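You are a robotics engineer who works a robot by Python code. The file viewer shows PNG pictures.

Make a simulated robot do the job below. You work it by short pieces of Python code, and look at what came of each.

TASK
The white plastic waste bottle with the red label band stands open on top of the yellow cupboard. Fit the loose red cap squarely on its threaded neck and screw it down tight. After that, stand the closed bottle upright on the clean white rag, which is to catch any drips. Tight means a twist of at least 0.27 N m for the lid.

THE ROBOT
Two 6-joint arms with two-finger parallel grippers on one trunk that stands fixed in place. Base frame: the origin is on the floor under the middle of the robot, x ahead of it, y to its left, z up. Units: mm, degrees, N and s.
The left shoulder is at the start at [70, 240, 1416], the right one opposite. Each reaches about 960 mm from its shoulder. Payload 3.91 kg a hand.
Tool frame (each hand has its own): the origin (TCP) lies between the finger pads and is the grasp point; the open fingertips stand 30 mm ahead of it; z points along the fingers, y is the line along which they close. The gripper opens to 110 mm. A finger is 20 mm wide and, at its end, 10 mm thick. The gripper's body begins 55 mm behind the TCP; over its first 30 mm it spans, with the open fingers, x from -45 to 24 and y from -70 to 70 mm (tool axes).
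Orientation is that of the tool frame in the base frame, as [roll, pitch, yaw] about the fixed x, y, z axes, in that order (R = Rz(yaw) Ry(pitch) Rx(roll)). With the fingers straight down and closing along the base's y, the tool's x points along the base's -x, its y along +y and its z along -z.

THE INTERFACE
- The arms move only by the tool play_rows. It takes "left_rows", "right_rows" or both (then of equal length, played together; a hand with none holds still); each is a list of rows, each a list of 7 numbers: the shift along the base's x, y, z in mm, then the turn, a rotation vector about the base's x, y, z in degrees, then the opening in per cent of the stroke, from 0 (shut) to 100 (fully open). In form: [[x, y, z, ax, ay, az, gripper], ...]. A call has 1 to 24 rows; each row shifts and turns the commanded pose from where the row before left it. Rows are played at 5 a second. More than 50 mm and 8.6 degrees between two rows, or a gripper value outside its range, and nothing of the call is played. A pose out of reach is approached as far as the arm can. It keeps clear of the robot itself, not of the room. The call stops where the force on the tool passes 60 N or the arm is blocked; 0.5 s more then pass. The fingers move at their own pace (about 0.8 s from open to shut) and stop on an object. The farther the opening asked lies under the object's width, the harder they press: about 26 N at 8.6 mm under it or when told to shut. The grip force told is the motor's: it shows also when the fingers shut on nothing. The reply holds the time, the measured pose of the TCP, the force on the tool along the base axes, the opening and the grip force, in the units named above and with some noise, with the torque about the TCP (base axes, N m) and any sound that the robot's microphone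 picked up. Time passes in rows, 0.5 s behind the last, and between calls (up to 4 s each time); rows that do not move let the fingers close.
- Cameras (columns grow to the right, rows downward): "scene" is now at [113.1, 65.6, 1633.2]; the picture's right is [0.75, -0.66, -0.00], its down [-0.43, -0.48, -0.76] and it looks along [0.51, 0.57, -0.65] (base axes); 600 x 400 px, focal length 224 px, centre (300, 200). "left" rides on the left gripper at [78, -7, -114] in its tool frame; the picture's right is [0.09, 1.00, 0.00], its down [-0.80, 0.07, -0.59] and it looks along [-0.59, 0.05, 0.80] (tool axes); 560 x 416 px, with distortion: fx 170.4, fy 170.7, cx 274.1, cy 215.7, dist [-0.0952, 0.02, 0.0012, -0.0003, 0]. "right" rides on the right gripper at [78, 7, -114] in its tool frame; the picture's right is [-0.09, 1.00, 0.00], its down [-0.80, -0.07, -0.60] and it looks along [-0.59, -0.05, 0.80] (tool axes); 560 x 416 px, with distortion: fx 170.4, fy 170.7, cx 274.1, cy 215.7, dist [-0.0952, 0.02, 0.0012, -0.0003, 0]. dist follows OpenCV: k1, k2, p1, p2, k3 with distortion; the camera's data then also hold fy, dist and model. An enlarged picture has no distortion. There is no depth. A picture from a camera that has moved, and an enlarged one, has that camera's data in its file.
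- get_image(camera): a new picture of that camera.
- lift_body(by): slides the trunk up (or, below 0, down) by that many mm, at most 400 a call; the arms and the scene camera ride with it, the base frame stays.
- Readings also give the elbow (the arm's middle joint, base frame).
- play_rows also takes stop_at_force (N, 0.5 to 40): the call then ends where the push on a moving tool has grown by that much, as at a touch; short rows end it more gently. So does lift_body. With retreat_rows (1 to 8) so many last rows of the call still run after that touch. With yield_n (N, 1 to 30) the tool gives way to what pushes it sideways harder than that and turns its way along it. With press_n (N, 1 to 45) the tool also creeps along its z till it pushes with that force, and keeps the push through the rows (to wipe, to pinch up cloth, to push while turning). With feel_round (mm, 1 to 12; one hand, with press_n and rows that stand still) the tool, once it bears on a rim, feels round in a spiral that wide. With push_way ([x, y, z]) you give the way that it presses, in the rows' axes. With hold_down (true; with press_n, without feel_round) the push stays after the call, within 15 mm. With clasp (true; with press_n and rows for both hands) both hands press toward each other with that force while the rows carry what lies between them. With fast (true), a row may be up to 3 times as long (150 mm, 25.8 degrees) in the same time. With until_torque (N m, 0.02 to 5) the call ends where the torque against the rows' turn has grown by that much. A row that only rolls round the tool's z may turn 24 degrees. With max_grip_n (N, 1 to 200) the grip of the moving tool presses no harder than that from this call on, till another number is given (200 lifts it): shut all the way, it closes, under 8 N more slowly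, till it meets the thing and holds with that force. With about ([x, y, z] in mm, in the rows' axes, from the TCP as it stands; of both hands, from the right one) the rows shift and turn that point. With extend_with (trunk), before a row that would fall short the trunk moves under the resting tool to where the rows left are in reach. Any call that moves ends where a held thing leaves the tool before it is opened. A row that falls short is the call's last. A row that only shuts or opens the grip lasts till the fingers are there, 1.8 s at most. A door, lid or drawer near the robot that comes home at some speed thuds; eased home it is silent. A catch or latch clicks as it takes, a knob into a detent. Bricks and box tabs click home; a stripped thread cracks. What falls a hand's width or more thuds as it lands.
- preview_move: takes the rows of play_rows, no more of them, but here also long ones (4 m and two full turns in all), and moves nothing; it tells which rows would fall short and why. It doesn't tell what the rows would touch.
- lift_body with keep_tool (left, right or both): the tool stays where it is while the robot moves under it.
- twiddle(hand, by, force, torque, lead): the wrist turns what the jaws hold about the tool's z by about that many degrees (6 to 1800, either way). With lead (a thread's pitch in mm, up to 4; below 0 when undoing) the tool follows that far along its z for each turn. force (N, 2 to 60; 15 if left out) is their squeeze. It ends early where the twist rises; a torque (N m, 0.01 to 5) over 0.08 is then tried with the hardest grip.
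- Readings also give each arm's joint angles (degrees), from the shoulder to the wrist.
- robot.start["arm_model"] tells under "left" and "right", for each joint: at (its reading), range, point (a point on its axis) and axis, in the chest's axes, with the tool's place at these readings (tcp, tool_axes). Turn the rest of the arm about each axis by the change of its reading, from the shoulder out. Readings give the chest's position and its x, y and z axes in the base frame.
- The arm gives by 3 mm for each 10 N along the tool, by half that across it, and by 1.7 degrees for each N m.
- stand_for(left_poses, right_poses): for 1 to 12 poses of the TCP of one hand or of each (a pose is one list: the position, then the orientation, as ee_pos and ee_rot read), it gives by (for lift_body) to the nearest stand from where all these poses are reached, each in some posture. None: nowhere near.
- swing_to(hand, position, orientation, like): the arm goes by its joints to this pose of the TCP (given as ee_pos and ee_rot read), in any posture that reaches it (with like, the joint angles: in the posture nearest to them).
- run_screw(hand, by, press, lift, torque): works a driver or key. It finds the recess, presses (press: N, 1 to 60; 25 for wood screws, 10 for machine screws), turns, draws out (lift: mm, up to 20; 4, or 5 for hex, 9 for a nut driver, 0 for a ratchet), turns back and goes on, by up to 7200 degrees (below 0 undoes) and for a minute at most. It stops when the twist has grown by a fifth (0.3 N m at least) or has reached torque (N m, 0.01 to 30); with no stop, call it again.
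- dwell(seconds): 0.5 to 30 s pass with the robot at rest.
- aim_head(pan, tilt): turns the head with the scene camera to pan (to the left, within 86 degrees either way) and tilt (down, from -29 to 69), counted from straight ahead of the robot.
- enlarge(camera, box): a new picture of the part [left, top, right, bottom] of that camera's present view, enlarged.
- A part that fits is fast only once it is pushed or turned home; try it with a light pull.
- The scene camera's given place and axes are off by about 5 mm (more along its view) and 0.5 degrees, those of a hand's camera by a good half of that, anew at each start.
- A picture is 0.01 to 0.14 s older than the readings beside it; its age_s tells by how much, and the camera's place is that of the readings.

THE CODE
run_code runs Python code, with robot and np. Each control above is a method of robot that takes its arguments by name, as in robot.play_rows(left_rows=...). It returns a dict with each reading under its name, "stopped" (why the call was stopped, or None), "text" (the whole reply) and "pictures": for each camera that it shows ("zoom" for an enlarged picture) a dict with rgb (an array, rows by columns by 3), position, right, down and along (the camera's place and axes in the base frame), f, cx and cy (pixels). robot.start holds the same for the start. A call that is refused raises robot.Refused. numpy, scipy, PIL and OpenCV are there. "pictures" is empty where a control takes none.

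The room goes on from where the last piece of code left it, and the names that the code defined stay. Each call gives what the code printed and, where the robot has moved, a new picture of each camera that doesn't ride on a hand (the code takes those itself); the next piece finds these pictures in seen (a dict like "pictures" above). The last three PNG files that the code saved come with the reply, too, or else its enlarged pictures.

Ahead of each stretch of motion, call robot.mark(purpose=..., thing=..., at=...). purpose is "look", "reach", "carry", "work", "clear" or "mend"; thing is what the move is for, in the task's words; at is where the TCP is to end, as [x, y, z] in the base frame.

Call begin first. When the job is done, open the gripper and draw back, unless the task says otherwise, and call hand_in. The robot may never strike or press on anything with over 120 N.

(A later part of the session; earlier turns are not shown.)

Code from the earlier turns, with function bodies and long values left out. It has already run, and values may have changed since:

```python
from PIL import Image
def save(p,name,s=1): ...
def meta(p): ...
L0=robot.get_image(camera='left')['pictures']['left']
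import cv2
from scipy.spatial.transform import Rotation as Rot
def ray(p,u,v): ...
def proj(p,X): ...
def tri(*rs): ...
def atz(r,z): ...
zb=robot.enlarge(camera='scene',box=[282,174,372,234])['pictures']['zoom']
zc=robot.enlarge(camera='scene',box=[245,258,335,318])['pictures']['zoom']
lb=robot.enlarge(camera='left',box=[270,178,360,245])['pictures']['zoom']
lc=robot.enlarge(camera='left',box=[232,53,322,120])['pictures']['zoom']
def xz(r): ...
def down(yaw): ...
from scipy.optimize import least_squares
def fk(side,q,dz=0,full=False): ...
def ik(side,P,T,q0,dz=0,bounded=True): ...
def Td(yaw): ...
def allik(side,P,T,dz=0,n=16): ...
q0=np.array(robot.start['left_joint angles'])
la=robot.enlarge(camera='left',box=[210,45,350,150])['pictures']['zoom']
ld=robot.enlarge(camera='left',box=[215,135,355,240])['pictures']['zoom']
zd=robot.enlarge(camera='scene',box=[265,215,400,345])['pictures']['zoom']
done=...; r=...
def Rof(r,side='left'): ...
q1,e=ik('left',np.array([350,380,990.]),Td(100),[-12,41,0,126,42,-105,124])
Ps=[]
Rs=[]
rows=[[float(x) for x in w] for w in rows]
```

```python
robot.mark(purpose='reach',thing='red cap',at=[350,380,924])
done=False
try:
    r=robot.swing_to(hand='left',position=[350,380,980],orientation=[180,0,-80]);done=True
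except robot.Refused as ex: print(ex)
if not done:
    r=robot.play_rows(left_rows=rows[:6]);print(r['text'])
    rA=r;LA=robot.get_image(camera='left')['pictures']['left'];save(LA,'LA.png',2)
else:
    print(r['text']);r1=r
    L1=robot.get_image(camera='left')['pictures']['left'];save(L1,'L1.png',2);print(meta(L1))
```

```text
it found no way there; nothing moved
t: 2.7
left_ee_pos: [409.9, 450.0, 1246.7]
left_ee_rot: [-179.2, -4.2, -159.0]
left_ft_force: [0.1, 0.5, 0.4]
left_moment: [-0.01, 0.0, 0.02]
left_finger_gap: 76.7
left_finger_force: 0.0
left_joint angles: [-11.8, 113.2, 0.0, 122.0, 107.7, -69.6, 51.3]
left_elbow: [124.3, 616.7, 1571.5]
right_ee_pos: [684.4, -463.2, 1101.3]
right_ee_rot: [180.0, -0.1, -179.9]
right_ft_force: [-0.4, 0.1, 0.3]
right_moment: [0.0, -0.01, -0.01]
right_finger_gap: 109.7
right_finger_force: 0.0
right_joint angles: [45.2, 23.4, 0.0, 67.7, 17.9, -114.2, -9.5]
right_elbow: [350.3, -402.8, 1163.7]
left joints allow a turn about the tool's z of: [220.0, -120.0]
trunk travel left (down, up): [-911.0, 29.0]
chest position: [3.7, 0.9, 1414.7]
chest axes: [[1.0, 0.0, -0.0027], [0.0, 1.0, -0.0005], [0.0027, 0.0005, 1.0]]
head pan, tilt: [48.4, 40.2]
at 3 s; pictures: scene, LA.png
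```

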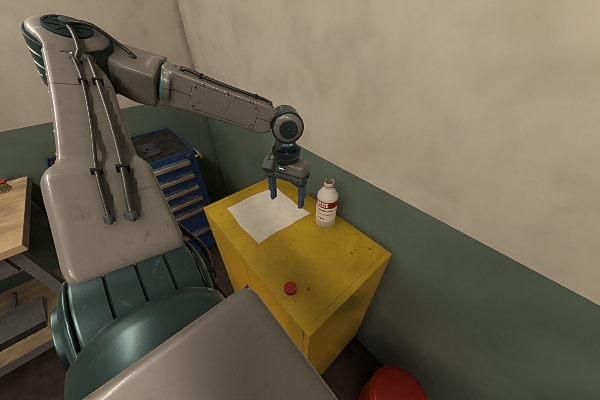

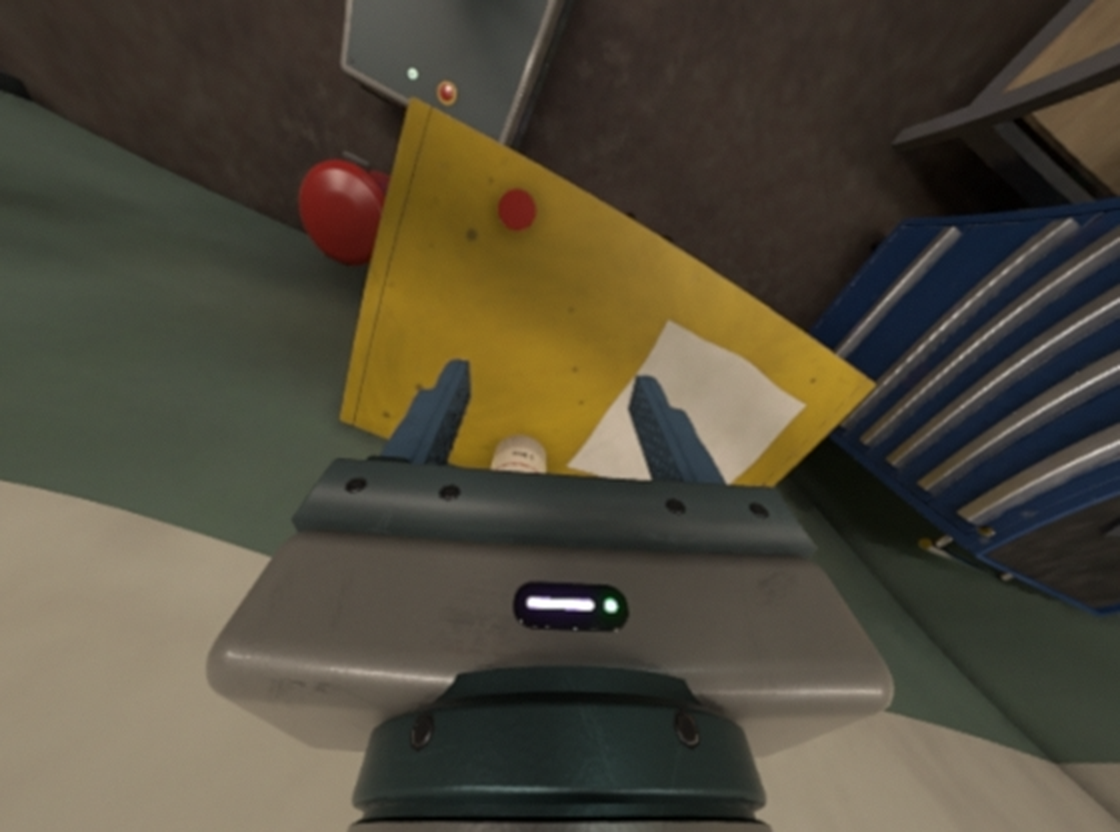

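```python
zb2=robot.enlarge(camera='scene',box=[282,174,372,234])['pictures']['zoom'];save(zb2,'zb2.png',2)
lAa=robot.enlarge(camera='left',box=[180,45,400,215])['pictures']['zoom'];save(lAa,'lAa.png',2)
robot.mark(purpose='reach',thing='red cap',at=[350,380,924])
done=False
for P,y in [([350,380,985],100),([370,400,985],90),([350,380,985],45)]:
    q1,e=ik('left',np.array(P,float),Td(y),[-12,41,0,126,42,-105,24+y])
    try:
        r=robot.swing_to(hand='left',position=P,orientation=[180,0,y-180],like=[round(float(x),1) for x in q1])
        print(P,y);print(r['text']);done=True;break
    except robot.Refused as ex: print(P,y,ex)
if done:
    r1=r
    L1=robot.get_image(camera='left')['pictures']['left'];save(L1,'L1.png',2);print(meta(L1))
```

```text
[350, 380, 985] 100
t: 7.5
left_ee_pos: [350.0, 380.4, 985.0]
left_ee_rot: [179.8, 0.1, -79.9]
left_ft_force: [0.6, -0.6, 1.0]
left_moment: [-0.01, 0.02, -0.01]
left_finger_gap: 76.7
left_finger_force: 0.2
left_joint angles: [-13.5, 39.6, 0.0, 125.3, 39.6, -104.1, 122.4]
left_elbow: [14.2, 503.0, 1104.4]
right_ee_pos: [684.6, -463.7, 1101.0]
right_ee_rot: [180.0, -0.1, -179.9]
right_ft_force: [-0.7, -0.9, 0.8]
right_moment: [0.01, 0.03, 0.02]
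right_finger_gap: 109.7
right_finger_force: 0.1
right_joint angles: [45.2, 23.3, 0.0, 67.5, 17.8, -114.1, -9.5]
right_elbow: [350.5, -401.3, 1165.4]
trunk travel left (down, up): [-911.0, 29.0]
chest position: [3.5, 0.4, 1414.9]
chest axes: [[1.0, 0.0, -0.0026], [0.0, 1.0, -0.0001], [0.0026, 0.0001, 1.0]]
head pan, tilt: [48.4, 40.2]
{'position': array([ 372. ,  303.8, 1099.1]), 'right': array([-0.9656, -0.2599,  0.0004]), 'down': array([-0.2083,  0.7751,  0.5964]), 'along': array([-0.1553,  0.5758, -0.8027]), 'f': 170.4, 'cx': 274.1, 'cy': 215.7, 'fy': 170.7, 'dist': array([-0.0952,  0.02  ,  0.0012, -0.0003,  0.    ]), 'model': 'radial', 'age_s': 0.044}
at 7 s; pictures: scene, zb2.png, lAa.png, L1.png
```

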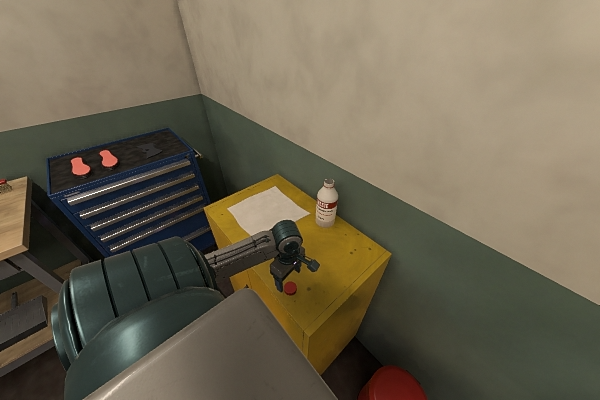

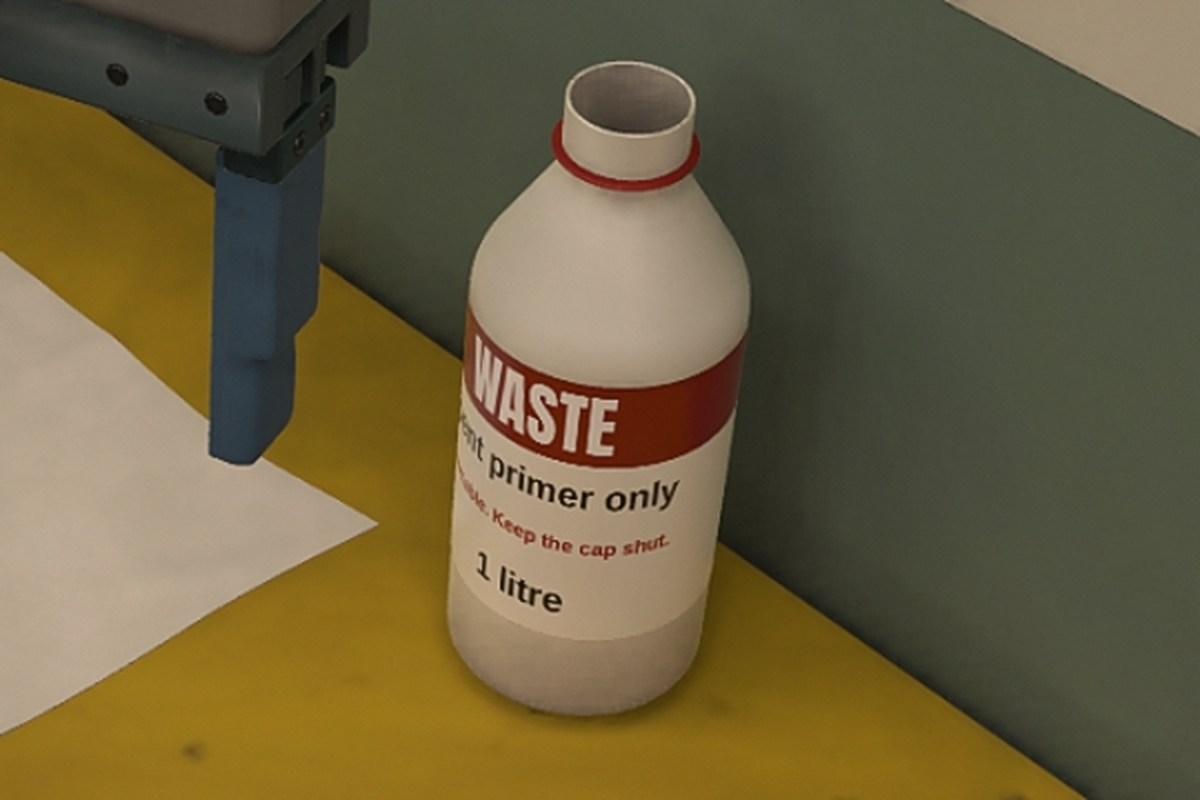

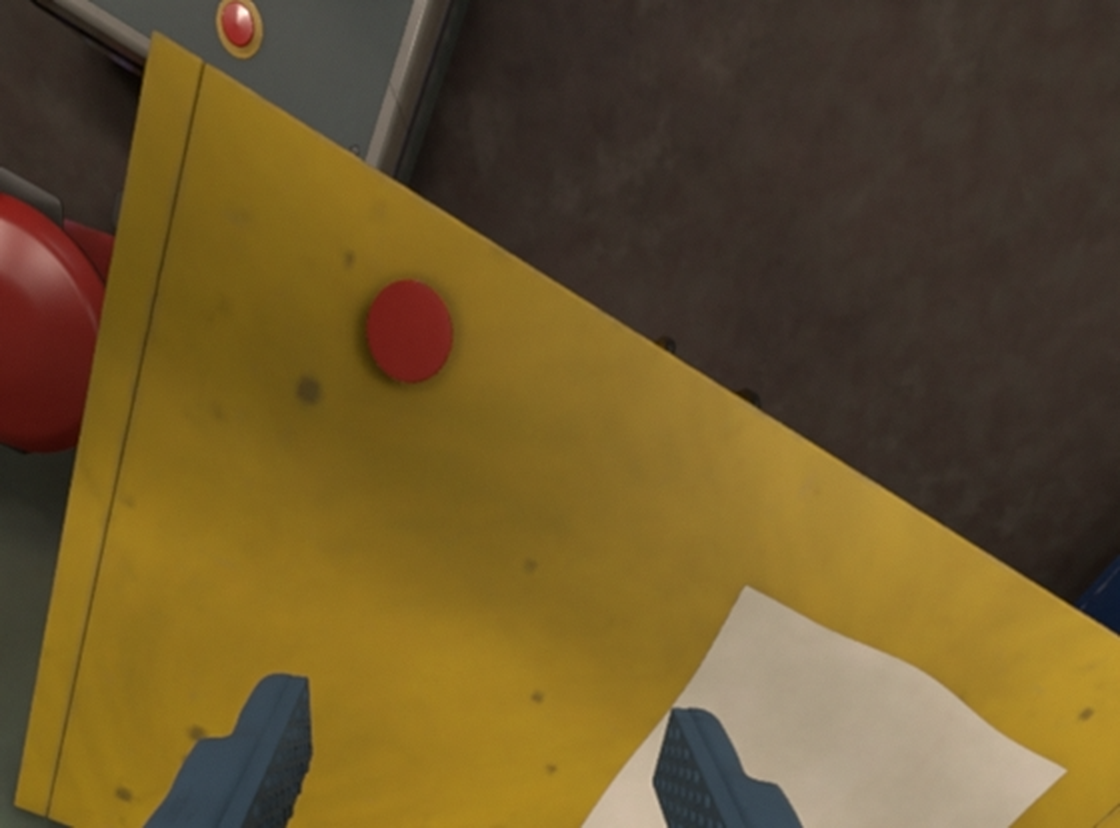

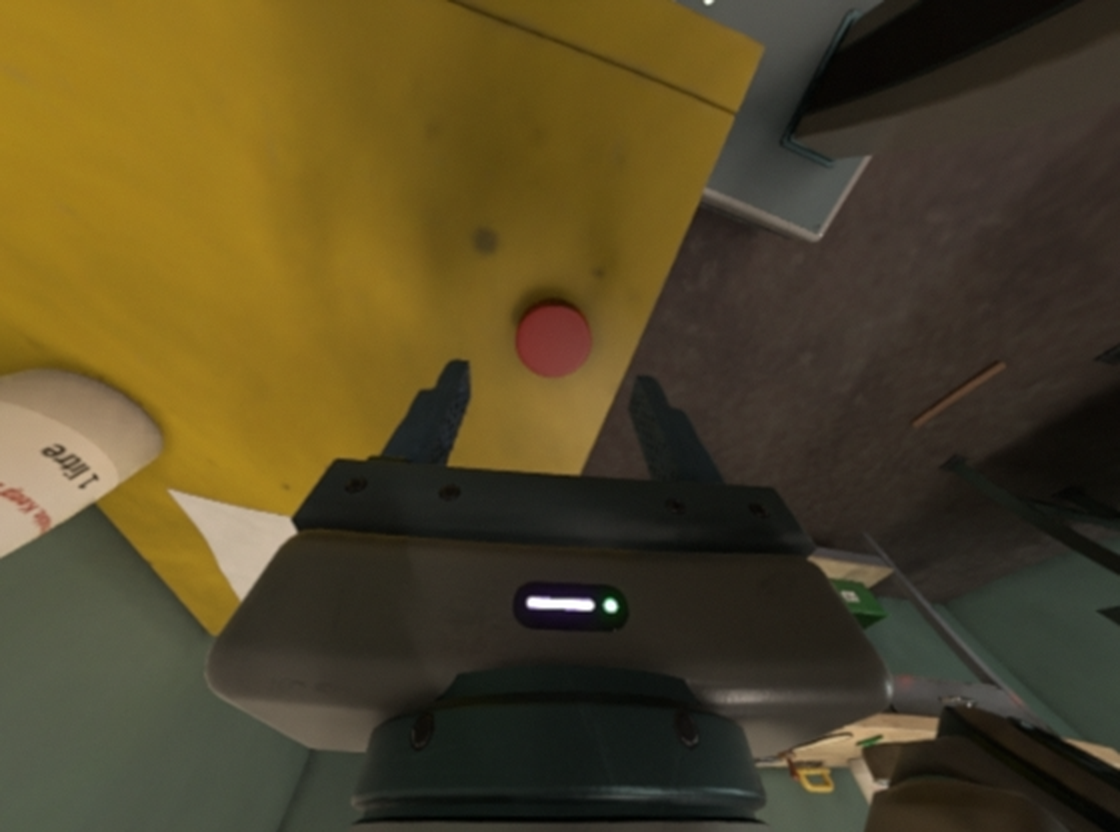

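```python
l1a=robot.enlarge(camera='left',box=[200,100,350,212])['pictures']['zoom'];save(l1a,'l1a.png',2)
l1b=robot.enlarge(camera='left',box=[40,190,180,295])['pictures']['zoom'];save(l1b,'l1b.png',2)
save(zd,'zd.png',2)
```

```text
at 7 s; pictures: l1a.png, l1b.png, zd.png
```

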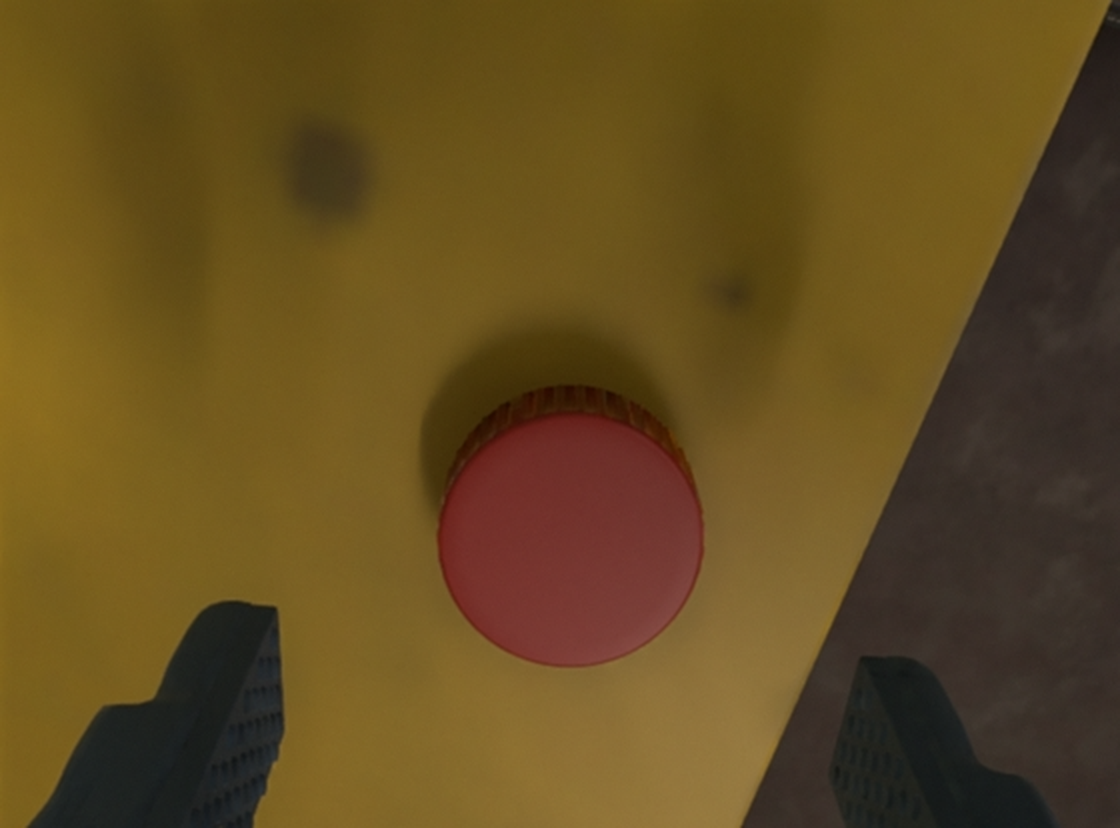

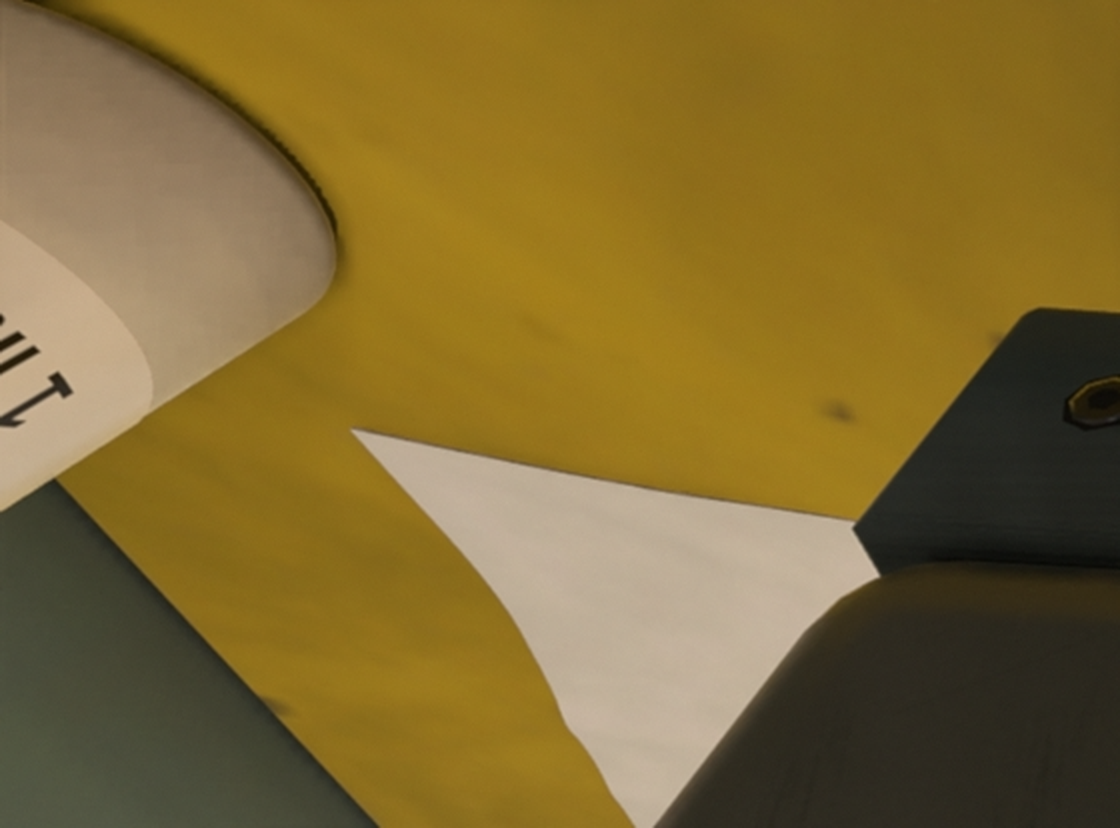

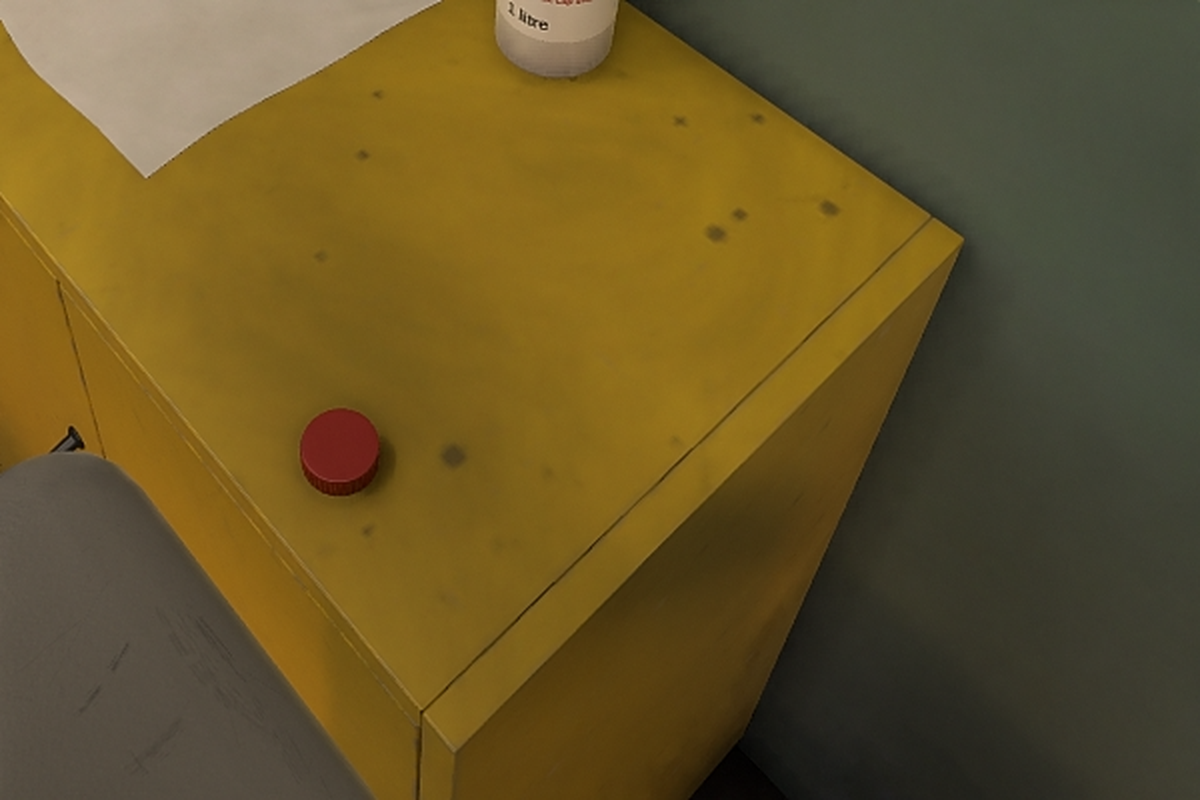

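```python
# observations: (picture, camera, view id, name, u, v) in 2x picture coordinates
OBS=[];CIR=[]
def add(p,cam,view,d,s=2):
    for n,(u,v) in d.items(): OBS.append((p,cam,view,n,u/s,v/s))
add(zd,'s','s0',dict(A=(453,455),B=(368,531),C=(321,257),D=(363,155),E=(377,94),F=(716,233),G=(739,214),H=(829,208),I=(680,121),J=(757,118),r4=(146,178),c3=(964,239),k3=(931,216)))
add(zb,'s','s0',dict(r3=(377,523),E=(191,750)))
add(la,'l','l0',dict(A=(426,501),B=(432,298),C=(778,617),D=(837,804),c4=(131,124),k4=(197,132),r4=(1103,512)))
add(ld,'l','l0',dict(D=(835,106),E=(888,218),F=(346,357),G=(344,403),H=(269,485),I=(498,475),J=(423,544),c3=(130,552),k3=(177,555),r3=(897,467)))
add(lAa,'l','lA',dict(A=(308,390),B=(349,259),C=(530,566),D=(537,697),E=(551,769),F=(197,733),H=(123,794),c3=(15,805),k3=(48,816),c4=(153,32),k4=(203,63),r4=(746,585)))
add(l1a,'l','l1',dict(A=(329,172),B=(732,292)))
add(l1b,'l','l1',dict(E=(838,411),r3=(350,428)))
add(L1,'l','l1',dict(c4=(764,46),k4=(735,113)))
def edge_pts(p,c,a,b,ang=0,score=None,n=48,w=8,sel=None,s=2):
    img=np.asarray(p['rgb']).astype(np.float32)
    S=score(img);S=cv2.GaussianBlur(S,(0,0),0.7)
    from scipy.ndimage import map_coordinates
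    out=[];ca,sa=np.cos(np.radians(ang)),np.sin(np.radians(ang))
    for t in np.linspace(0,360,n,endpoint=False):
        if sel and not sel(t): continue
        e=np.array([a*np.cos(np.radians(t)),b*np.sin(np.radians(t))])/s;e=np.array([ca*e[0]-sa*e[1],sa*e[0]+ca*e[1]])
        d=e/np.linalg.norm(e);k=np.arange(-w,w+.01,.1)/s
        pts=np.array(c)/s+e+np.outer(k,d)
        v=map_coordinates(S,[pts[:,1]-.5,pts[:,0]-.5],order=3,mode='nearest')
        out.append(pts[np.argmin(np.gradient(v))])
    return np.array(out)
red=lambda im:(im[...,0]-im[...,1])/(im.sum(2)+1)*300
gray=lambda im:im.mean(2)
blue=lambda im:im[...,2]
CIR.append((zc,'s','s0','cap',edge_pts(zc,(604,391),86,80,0,red,sel=lambda t:t>=170 or t<=10)))
CIR.append((lc,'l','l0','cap',edge_pts(lc,(562,434),89,115,3,red)))
CIR.append((lAa,'l','lA','cap',edge_pts(lAa,(410,331),43,51,0,red)))
CIR.append((l1a,'l','l1','cap',edge_pts(l1a,(571,540),132,127,0,red,sel=lambda t:t<=180)))
CIR.append((l1a,'l','l1','cap',edge_pts(l1a,(571,540),132,127,0,gray,sel=lambda t:220<=t<=320)))
CIR.append((zb2,'s','sA','neck',edge_pts(zb2,(630,99),66,38,4,gray,w=5)))
CIR.append((lb,'l','l0','neck',edge_pts(lb,(614,698),88,60,-13,gray,w=6,sel=lambda t:not 75<t<135)))
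def show(cs,name):
    im=Image.new('RGB',(400*min(3,len(cs)),400*((len(cs)+2)//3)))
    for i,(p,_,_,_,pts) in enumerate(cs):
        c=(pts.max(0)+pts.min(0))/2;h=np.ptp(pts,axis=0).max()*.7
        k=200/h;M=np.array([[k,0,200-k*(c[0]-.5)],[0,k,200-k*(c[1]-.5)]])
        a=cv2.warpAffine(np.asarray(p['rgb']).astype(np.uint8),M,(400,400),flags=cv2.INTER_CUBIC)
        for q in pts: cv2.circle(a,tuple(np.round((q-c)*k+200).astype(int)),2,(0,255,0),-1)
        im.paste(Image.fromarray(a),(400*(i%3),400*(i//3)))
    im.save(name)
show(CIR,'e.png')
def corr(p,e):
    M=np.array([p['right'],p['down'],p['along']]).T
    U,_,V=np.linalg.svd(M);M=U@V
    M2=M@Rot.from_rotvec(np.radians(e[3:])).as_matrix()
    q=dict(p);q['position']=np.array(p['position'])+M@e[:3];q['right'],q['down'],q['along']=M2.T
    return q
TOOL=[]  # (picture, reading, tool point, u, v)
for pt,(u,v) in [((1,-1),(277,606)),((-1,-1),(284,725)),((1,1),(861,657)),((-1,1),(830,775))]: TOOL.append((l1a,r1,pt,u/2,v/2))
C0={'cap':[350,380,908,22],'neck':[673,525,1123,20],'ring':[673,525,1100,22]}
def ba(usetool=True):
    names=sorted({o[3] for o in OBS});views=sorted({o[2] for o in OBS}|{c[2] for c in CIR});cn=sorted({c[3] for c in CIR})
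    x0=[0]*12+[0]*(6*len(views))+[890,10]
    for n in names:
        o=[o for o in OBS if o[3]==n][0];x0+=list(atz(ray(o[0],o[4],o[5]),890)[:2])
    for n in cn: x0+=C0[n]
    def un(x):
        E={'l':x[:6],'s':x[6:12]};k=12
        V={v:x[k+6*i:k+6*i+6] for i,v in enumerate(views)};k+=6*len(views)
        z,hw=x[k:k+2];k+=2
        P={n:np.r_[x[k+2*i:k+2*i+2],z+(1.5 if n[0]=='r' else 0)] for i,n in enumerate(names)};k+=2*len(names)
        C={n:x[k+4*i:k+4*i+4] for i,n in enumerate(cn)}
        return E,V,z,hw,P,C
    def f(x):
        E,V,z,hw,P,C=un(x);res=[E['l']/[3,3,3,.3,.3,.3],E['s']/[5,5,8,.5,.5,.5],[(hw-10)/1]]
        for v in views: res.append(V[v]/[.4,.4,.4,.06,.06,.06])
        cache={}
        def g(p,cam,v):
            if id(p) not in cache: cache[id(p)]=corr(p,E[cam]+V[v])
            return cache[id(p)]
        for p,cam,v,n,u,w in OBS: res.append((proj(g(p,cam,v),P[n])[0]-[u,w])/0.8)
        for p,cam,v,n,pts in CIR:
            q=g(p,cam,v);d=np.outer((pts[:,0]-q['cx'])/q['f'],q['right'])+np.outer((pts[:,1]-q['cy'])/q['f'],q['down'])+q['along']
            t=(C[n][2]-q['position'][2])/d[:,2];X=q['position']+d*t[:,None]
            res.append((np.linalg.norm(X[:,:2]-C[n][:2],axis=1)-C[n][3])/(t/q['f'])/2)
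        if usetool:
            for p,rr,pt,u,w in TOOL:
                X=np.array(rr['left_ee_pos'])+Rof(rr).apply([pt[0]*hw,pt[1]*rr['left_finger_gap']/2,30])
                res.append((proj(corr(p,E['l']),X)[0]-[u,w])/2.5)
        return np.concatenate(res)
    s=least_squares(f,np.array(x0,float),loss='soft_l1')
    sd=np.sqrt(np.diag(np.linalg.inv(s.jac.T@s.jac)))
    o=un(s.x);d=un(sd)
    print('cost',round(s.cost,1),'n',len(s.fun),'table',round(o[2],1),'+-',round(d[2],1),'hw',round(o[3],1))
    for c in 'ls': print(c,o[0][c].round(2),d[0][c].round(2))
    for n in cn: print(n,o[5][n].round(1),d[5][n].round(1))
    print({n:o[4][n].round(0) for n in ('c3','c4','r3','r4')})
    return o
B0=ba(False);B=ba(True)
```

```text
cost 17.6 n 393 table 899.1 +- 3.1 hw 10.0
l [-2.35 -0.87 -0.55 -0.06 -0.11 -0.01] [1.06 1.95 2.4  0.2  0.18 0.22]
s [ 1.52 -2.36  5.6  -0.13  0.33 -0.34] [2.85 3.43 2.6  0.19 0.23 0.22]
cap [352.3 375.6 914.5  21.7] [0.9 0.7 3.  0.1]
neck [ 678.6  523.5 1120.6   19.3] [3.8 2.4 5.  0.2]
{'c3': array([748., 225., 899.]), 'c4': array([300., 227., 899.]), 'r3': array([664., 603., 901.]), 'r4': array([380., 611., 901.])}
cost 22.7 n 401 table 897.6 +- 1.9 hw 9.4
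l [-0.45  0.74  1.7   0.36 -0.1  -0.13] [0.69 0.62 1.52 0.17 0.17 0.19]
s [ 1.54 -1.34  7.77 -0.19  0.21 -0.34] [2.79 3.   2.25 0.19 0.22 0.21]
cap [350.6 376.5 913.   21.7] [0.7 0.7 1.7 0.1]
neck [ 678.2  525.3 1117.3   19.3] [3.7 2.2 4.5 0.2]
{'c3': array([745., 227., 898.]), 'c4': array([298., 227., 898.]), 'r3': array([661., 604., 899.]), 'r4': array([378., 612., 899.])}
at 7 s; pictures: e.png
```

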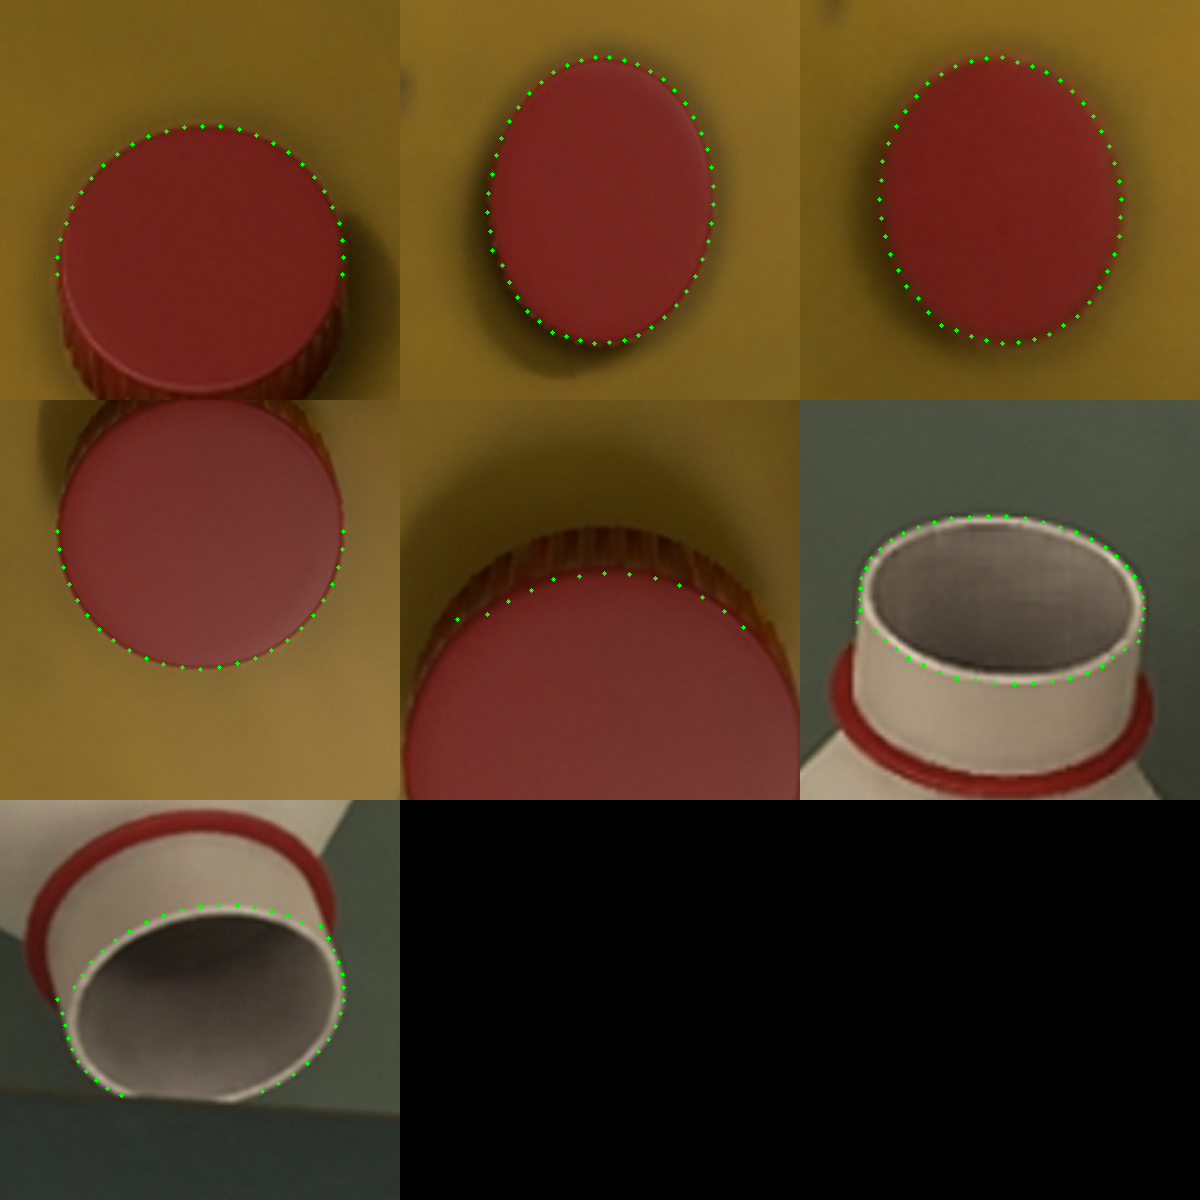

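```python
CMD={'P':np.array([350,380,985.]),'R':Rot.from_matrix(Td(100))}
def rows_path(Ps,Rs,g):
    out=[];P=CMD['P'];R=CMD['R']
    gs=np.broadcast_to(g,(len(Ps),))
    for p,rr,gg in zip(Ps,Rs,gs):
        out.append([float(x) for x in np.r_[np.array(p)-P,(rr*R.inv()).as_rotvec(degrees=True),gg]]);P=np.array(p,float);R=rr
    return out
def line(P,R,n,ease=True):
    s=np.arange(1,n+1)/n
    if ease: s=s*s*(3-2*s)
    rv=(R*CMD['R'].inv()).as_rotvec()
    return [CMD['P']+(np.array(P)-CMD['P'])*k for k in s],[Rot.from_rotvec(rv*k)*CMD['R'] for k in s]
def brief(r):
    for k in ('t','stopped','left_ee_pos','left_ee_rot','left_ft_force','left_moment','left_finger_gap','left_finger_force','left_joint angles','trunk travel left (down, up)'): print(k,r.get(k),end='; ')
    print()
    known=('t:','left_','right_','trunk','chest','head')
    for l in r['text'].split('\n'):
        if not l.startswith(known): print('  >>',l)
def go(Ps,Rs,g,**kw):
    r=robot.play_rows(left_rows=rows_path(Ps,Rs,g),**kw)
    CMD['P']=np.array(Ps[-1],float);CMD['R']=Rs[-1];brief(r);return r
RY=lambda y:Rot.from_matrix(Td(y))
robot.mark(purpose='reach',thing='red cap',at=[351,376,932])
Ps,Rs=line([351,376.1,932],RY(100),5)
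r2=go(Ps,Rs,[66,62,58,56,56])
l2a=robot.enlarge(camera='left',box=[200,130,350,242])['pictures']['zoom'];save(l2a,'l2a.png',2)
z2=robot.enlarge(camera='scene',box=[245,258,335,318])['pictures']['zoom'];save(z2,'z2.png',2)
```

```text
t 8.9; stopped None; left_ee_pos [351.0, 376.5, 933.9]; left_ee_rot [179.7, 0.2, -79.9]; left_ft_force [0.6, 0.6, -1.1]; left_moment [-0.05, -0.02, -0.03]; left_finger_gap 62.0; left_finger_force 0.0; left_joint angles [-14.7, 32.8, 0.0, 119.4, 32.1, -100.5, 115.8]; trunk travel left (down, up) [-911.0, 29.0]; 
  >> left joints allow a turn about the tool's z of: [280.0, -50.0]
at 9 s; pictures: scene, l2a.png, z2.png
```

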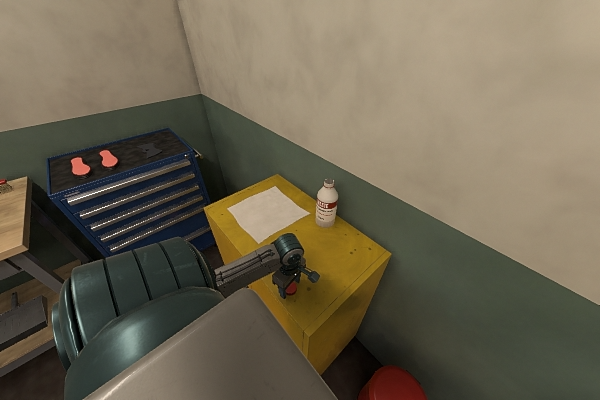

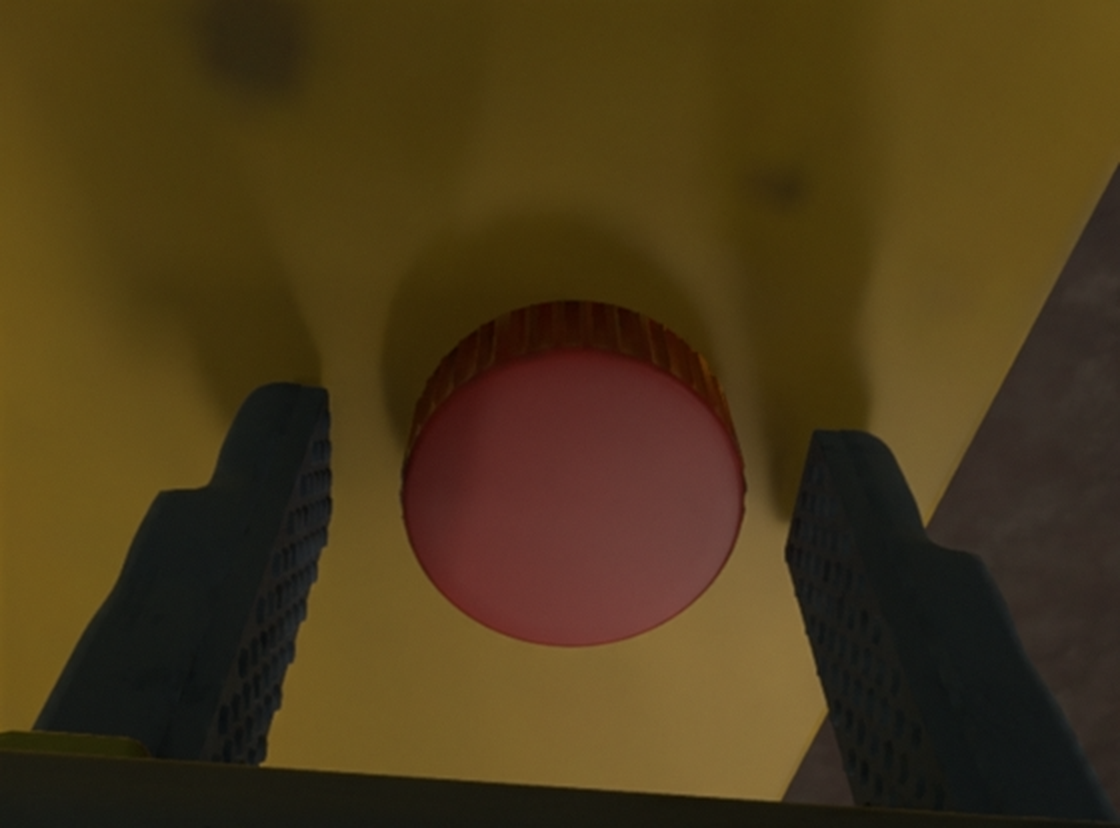

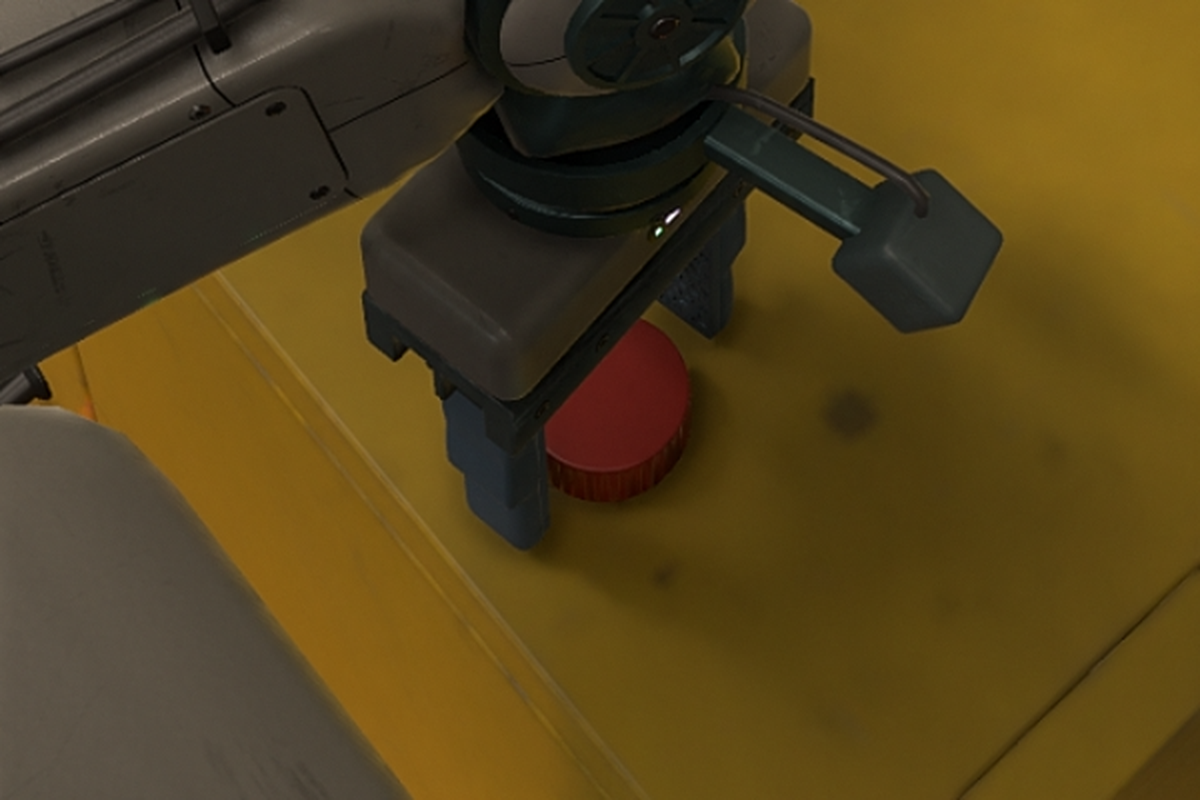

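```python
def camM(p):
    M=np.array([p['right'],p['down'],p['along']]).T;U,_,V=np.linalg.svd(M);return U@V
for p,rr in ((L0,robot.start),(LA,rA),(L1,r1),(l2a,r2)):
    print(Rof(rr).inv().apply(p['position']-np.array(rr['left_ee_pos'])).round(2),(Rof(rr).inv().as_matrix()@camM(p)).T.round(4).tolist())
add(l2a,'l','l2',dict(B=(783,188)))
CIR.append((l2a,'l','l2','cap',edge_pts(l2a,(573,497),171,149,0,red,sel=lambda t:t<=180)))
CIR.append((l2a,'l','l2','cap',edge_pts(l2a,(573,497),171,149,0,gray,sel=lambda t:225<=t<=315)))
for pt,(u,v) in [((1,-1),(328,390)),((-1,-1),(331,515)),((1,1),(813,431)),((-1,1),(785,555))]: TOOL.append((l2a,r2,pt,u/2,v/2))
B0=ba(False);B=ba(True)
for b in (B0,B):
    print('cap top in tool',Rof(r2).inv().apply(b[5]['cap'][:3]-np.array(r2['left_ee_pos'])).round(1))
```

```text
[  76.7    -5.9  -114.07] [[0.0881, 0.9961, 0.0007], [-0.7999, 0.0711, -0.5958], [-0.5936, 0.0519, 0.8031]]
[  76.85   -6.76 -113.99] [[0.0894, 0.996, -0.0004], [-0.8022, 0.0718, -0.5927], [-0.5903, 0.0533, 0.8054]]
[  79.07   -7.83 -114.27] [[0.0865, 0.9962, 0.0029], [-0.8007, 0.0713, -0.5948], [-0.5927, 0.0491, 0.8039]]
[  76.49   -8.47 -113.21] [[0.0895, 0.996, 0.0013], [-0.8008, 0.0727, -0.5945], [-0.5922, 0.0522, 0.8041]]
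cost 29.5 n 439 table 899.0 +- 3.5 hw 10.0
l [-2.26 -1.73 -1.49 -0.22 -0.05 -0.02] [1.16 2.16 2.66 0.22 0.17 0.22]
s [ 1.04 -2.02  4.48 -0.07  0.33 -0.39] [2.81 3.45 2.8  0.19 0.23 0.22]
cap [352.3 376.1 914.3  21.6] [1.1 0.8 3.4 0.1]
neck [ 678.5  524.2 1121.2   19.4] [3.9 2.5 5.2 0.2]
{'c3': array([749., 225., 899.]), 'c4': array([300., 227., 899.]), 'r3': array([665., 605., 901.]), 'r4': array([380., 612., 901.])}
cost 41.2 n 455 table 896.4 +- 1.9 hw 9.4
l [-0.09 -0.79  1.27  0.2  -0.07 -0.1 ] [0.54 0.63 1.15 0.13 0.17 0.19]
s [ 0.6  -0.53  6.75 -0.15  0.22 -0.35] [2.75 2.94 2.21 0.18 0.22 0.21]
cap [350.2 377.1 911.8  21.6] [0.5 0.7 1.7 0.1]
neck [ 677.9  525.9 1116.9   19.3] [3.8 2.3 4.3 0.2]
{'c3': array([746., 227., 896.]), 'c4': array([298., 228., 896.]), 'r3': array([662., 605., 898.]), 'r4': array([378., 613., 898.])}
cap top in tool [ 0.7 -1.3 19.6]
cap top in tool [-0.6  0.6 22.1]
at 9 s; pictures: none, as the robot has not moved
```

```python
CT=np.array([78,-7,-114.]);CM=np.array([[0.0884,0.9961,0.0005],[-0.801,0.0715,-0.5944],[-0.5921,0.0521,0.8042]]).T
U,_,V=np.linalg.svd(CM);CM=U@V
def toolof(p,gap=None):
    R=camM(p)@CM.T
    return {'left_ee_pos':np.array(p['position'])-R@CT,'left_ee_rot':Rot.from_matrix(R).as_euler('xyz',degrees=True),'left_finger_gap':gap}
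TOOL=[(p,toolof(p,rr['left_finger_gap']),pt,u,v) for p,rr,pt,u,v in TOOL]
B=ba(True)
t2=toolof(l2a);print(t2)
print('cap top in tool',Rof(t2).inv().apply(B[5]['cap'][:3]-t2['left_ee_pos']).round(1),'table in tool',t2['left_ee_pos'][2]-B[2])
# fingertip corners seen from the scene camera, against the hand camera
sE,lE=B[0]['s'],B[0]['l']
print(tri(ray(corr(z2,sE),711/2,339/2),ray(corr(l2a,lE),328/2,390/2)))
g=robot.get_image(camera='left');print(g.keys(),meta(g['pictures']['left']))
```

```text
cost 33.9 n 455 table 897.0 +- 1.6 hw 9.4
l [-1.6  -0.98  1.29  0.05 -0.04 -0.04] [0.51 0.46 1.05 0.12 0.16 0.17]
s [ 1.36 -1.13  7.34 -0.13  0.26 -0.34] [2.74 2.91 2.09 0.18 0.21 0.2 ]
cap [351.6 376.8 912.6  21.6] [0.5 0.7 1.5 0.1]
neck [ 678.3  524.8 1118.4   19.3] [3.8 2.2 4.3 0.2]
{'c3': array([747., 227., 897.]), 'c4': array([299., 228., 897.]), 'r3': array([663., 605., 899.]), 'r4': array([379., 612., 899.])}
{'left_ee_pos': array([352.16556734, 378.26859645, 933.12478308]), 'left_ee_rot': array([179.74023793,   0.21381812, -79.83879548]), 'left_finger_gap': None}
cap top in tool [ 1.4  0.8 20.5] table in tool 36.09738667861234
(array([384.2, 373. , 904.9]), [0.5, 0.5])
dict_keys(['stopped', 'text', 'taken', 'pictures']) {'position': array([ 373.4,  302.4, 1046.8]), 'right': array([-0.9648, -0.2628,  0.0037]), 'down': array([-0.2086,  0.7741,  0.5977]), 'along': array([-0.1598,  0.5759, -0.8017]), 'f': 170.4, 'cx': 274.1, 'cy': 215.7, 'fy': 170.7, 'dist': array([-0.0952,  0.02  ,  0.0012, -0.0003,  0.    ]), 'model': 'radial', 'age_s': 0.05}
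at 9 s; pictures: none, as the robot has not moved
```

```python
robot.mark(purpose='reach',thing='red cap',at=[350.5,375,929])
P=np.array([350.5,375.0,929.0])
r3=go([P,P,P,P],[RY(100)]*4,[52,44,0,0])
l3a=robot.enlarge(camera='left',box=[200,130,350,242])['pictures']['zoom'];save(l3a,'l3a.png',2)
if 38<r3['left_finger_gap']<47:
    robot.mark(purpose='carry',thing='red cap',at=[678,525,1145])
    r4=robot.lift_body(by=29);brief(r4);CMD['P']=CMD['P']+[0,0,29]
    l4a=robot.enlarge(camera='left',box=[200,130,350,242])['pictures']['zoom'];save(l4a,'l4a.png',2)
```

```text
t 10.5; stopped None; left_ee_pos [350.3, 375.9, 930.5]; left_ee_rot [179.9, -0.2, -79.9]; left_ft_force [0.1, -0.4, 0.0]; left_moment [0.01, -0.01, 0.0]; left_finger_gap 43.1; left_finger_force 25.5; left_joint angles [-15.0, 32.7, 0.0, 119.2, 32.1, -99.6, 115.6]; trunk travel left (down, up) [-911.0, 29.0]; 
  >> left joints allow a turn about the tool's z of: [280.0, -50.0]
t 11.8; stopped None; left_ee_pos [350.1, 374.2, 958.8]; left_ee_rot [179.9, -0.1, -79.9]; left_ft_force [-0.4, -0.2, -0.1]; left_moment [0.06, -0.02, -0.03]; left_finger_gap 43.1; left_finger_force 25.6; left_joint angles [-14.9, 32.4, 0.0, 119.2, 31.9, -99.8, 115.5]; trunk travel left (down, up) [-940.0, 0.0];
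at 12 s; pictures: scene, l3a.png, l4a.png
```

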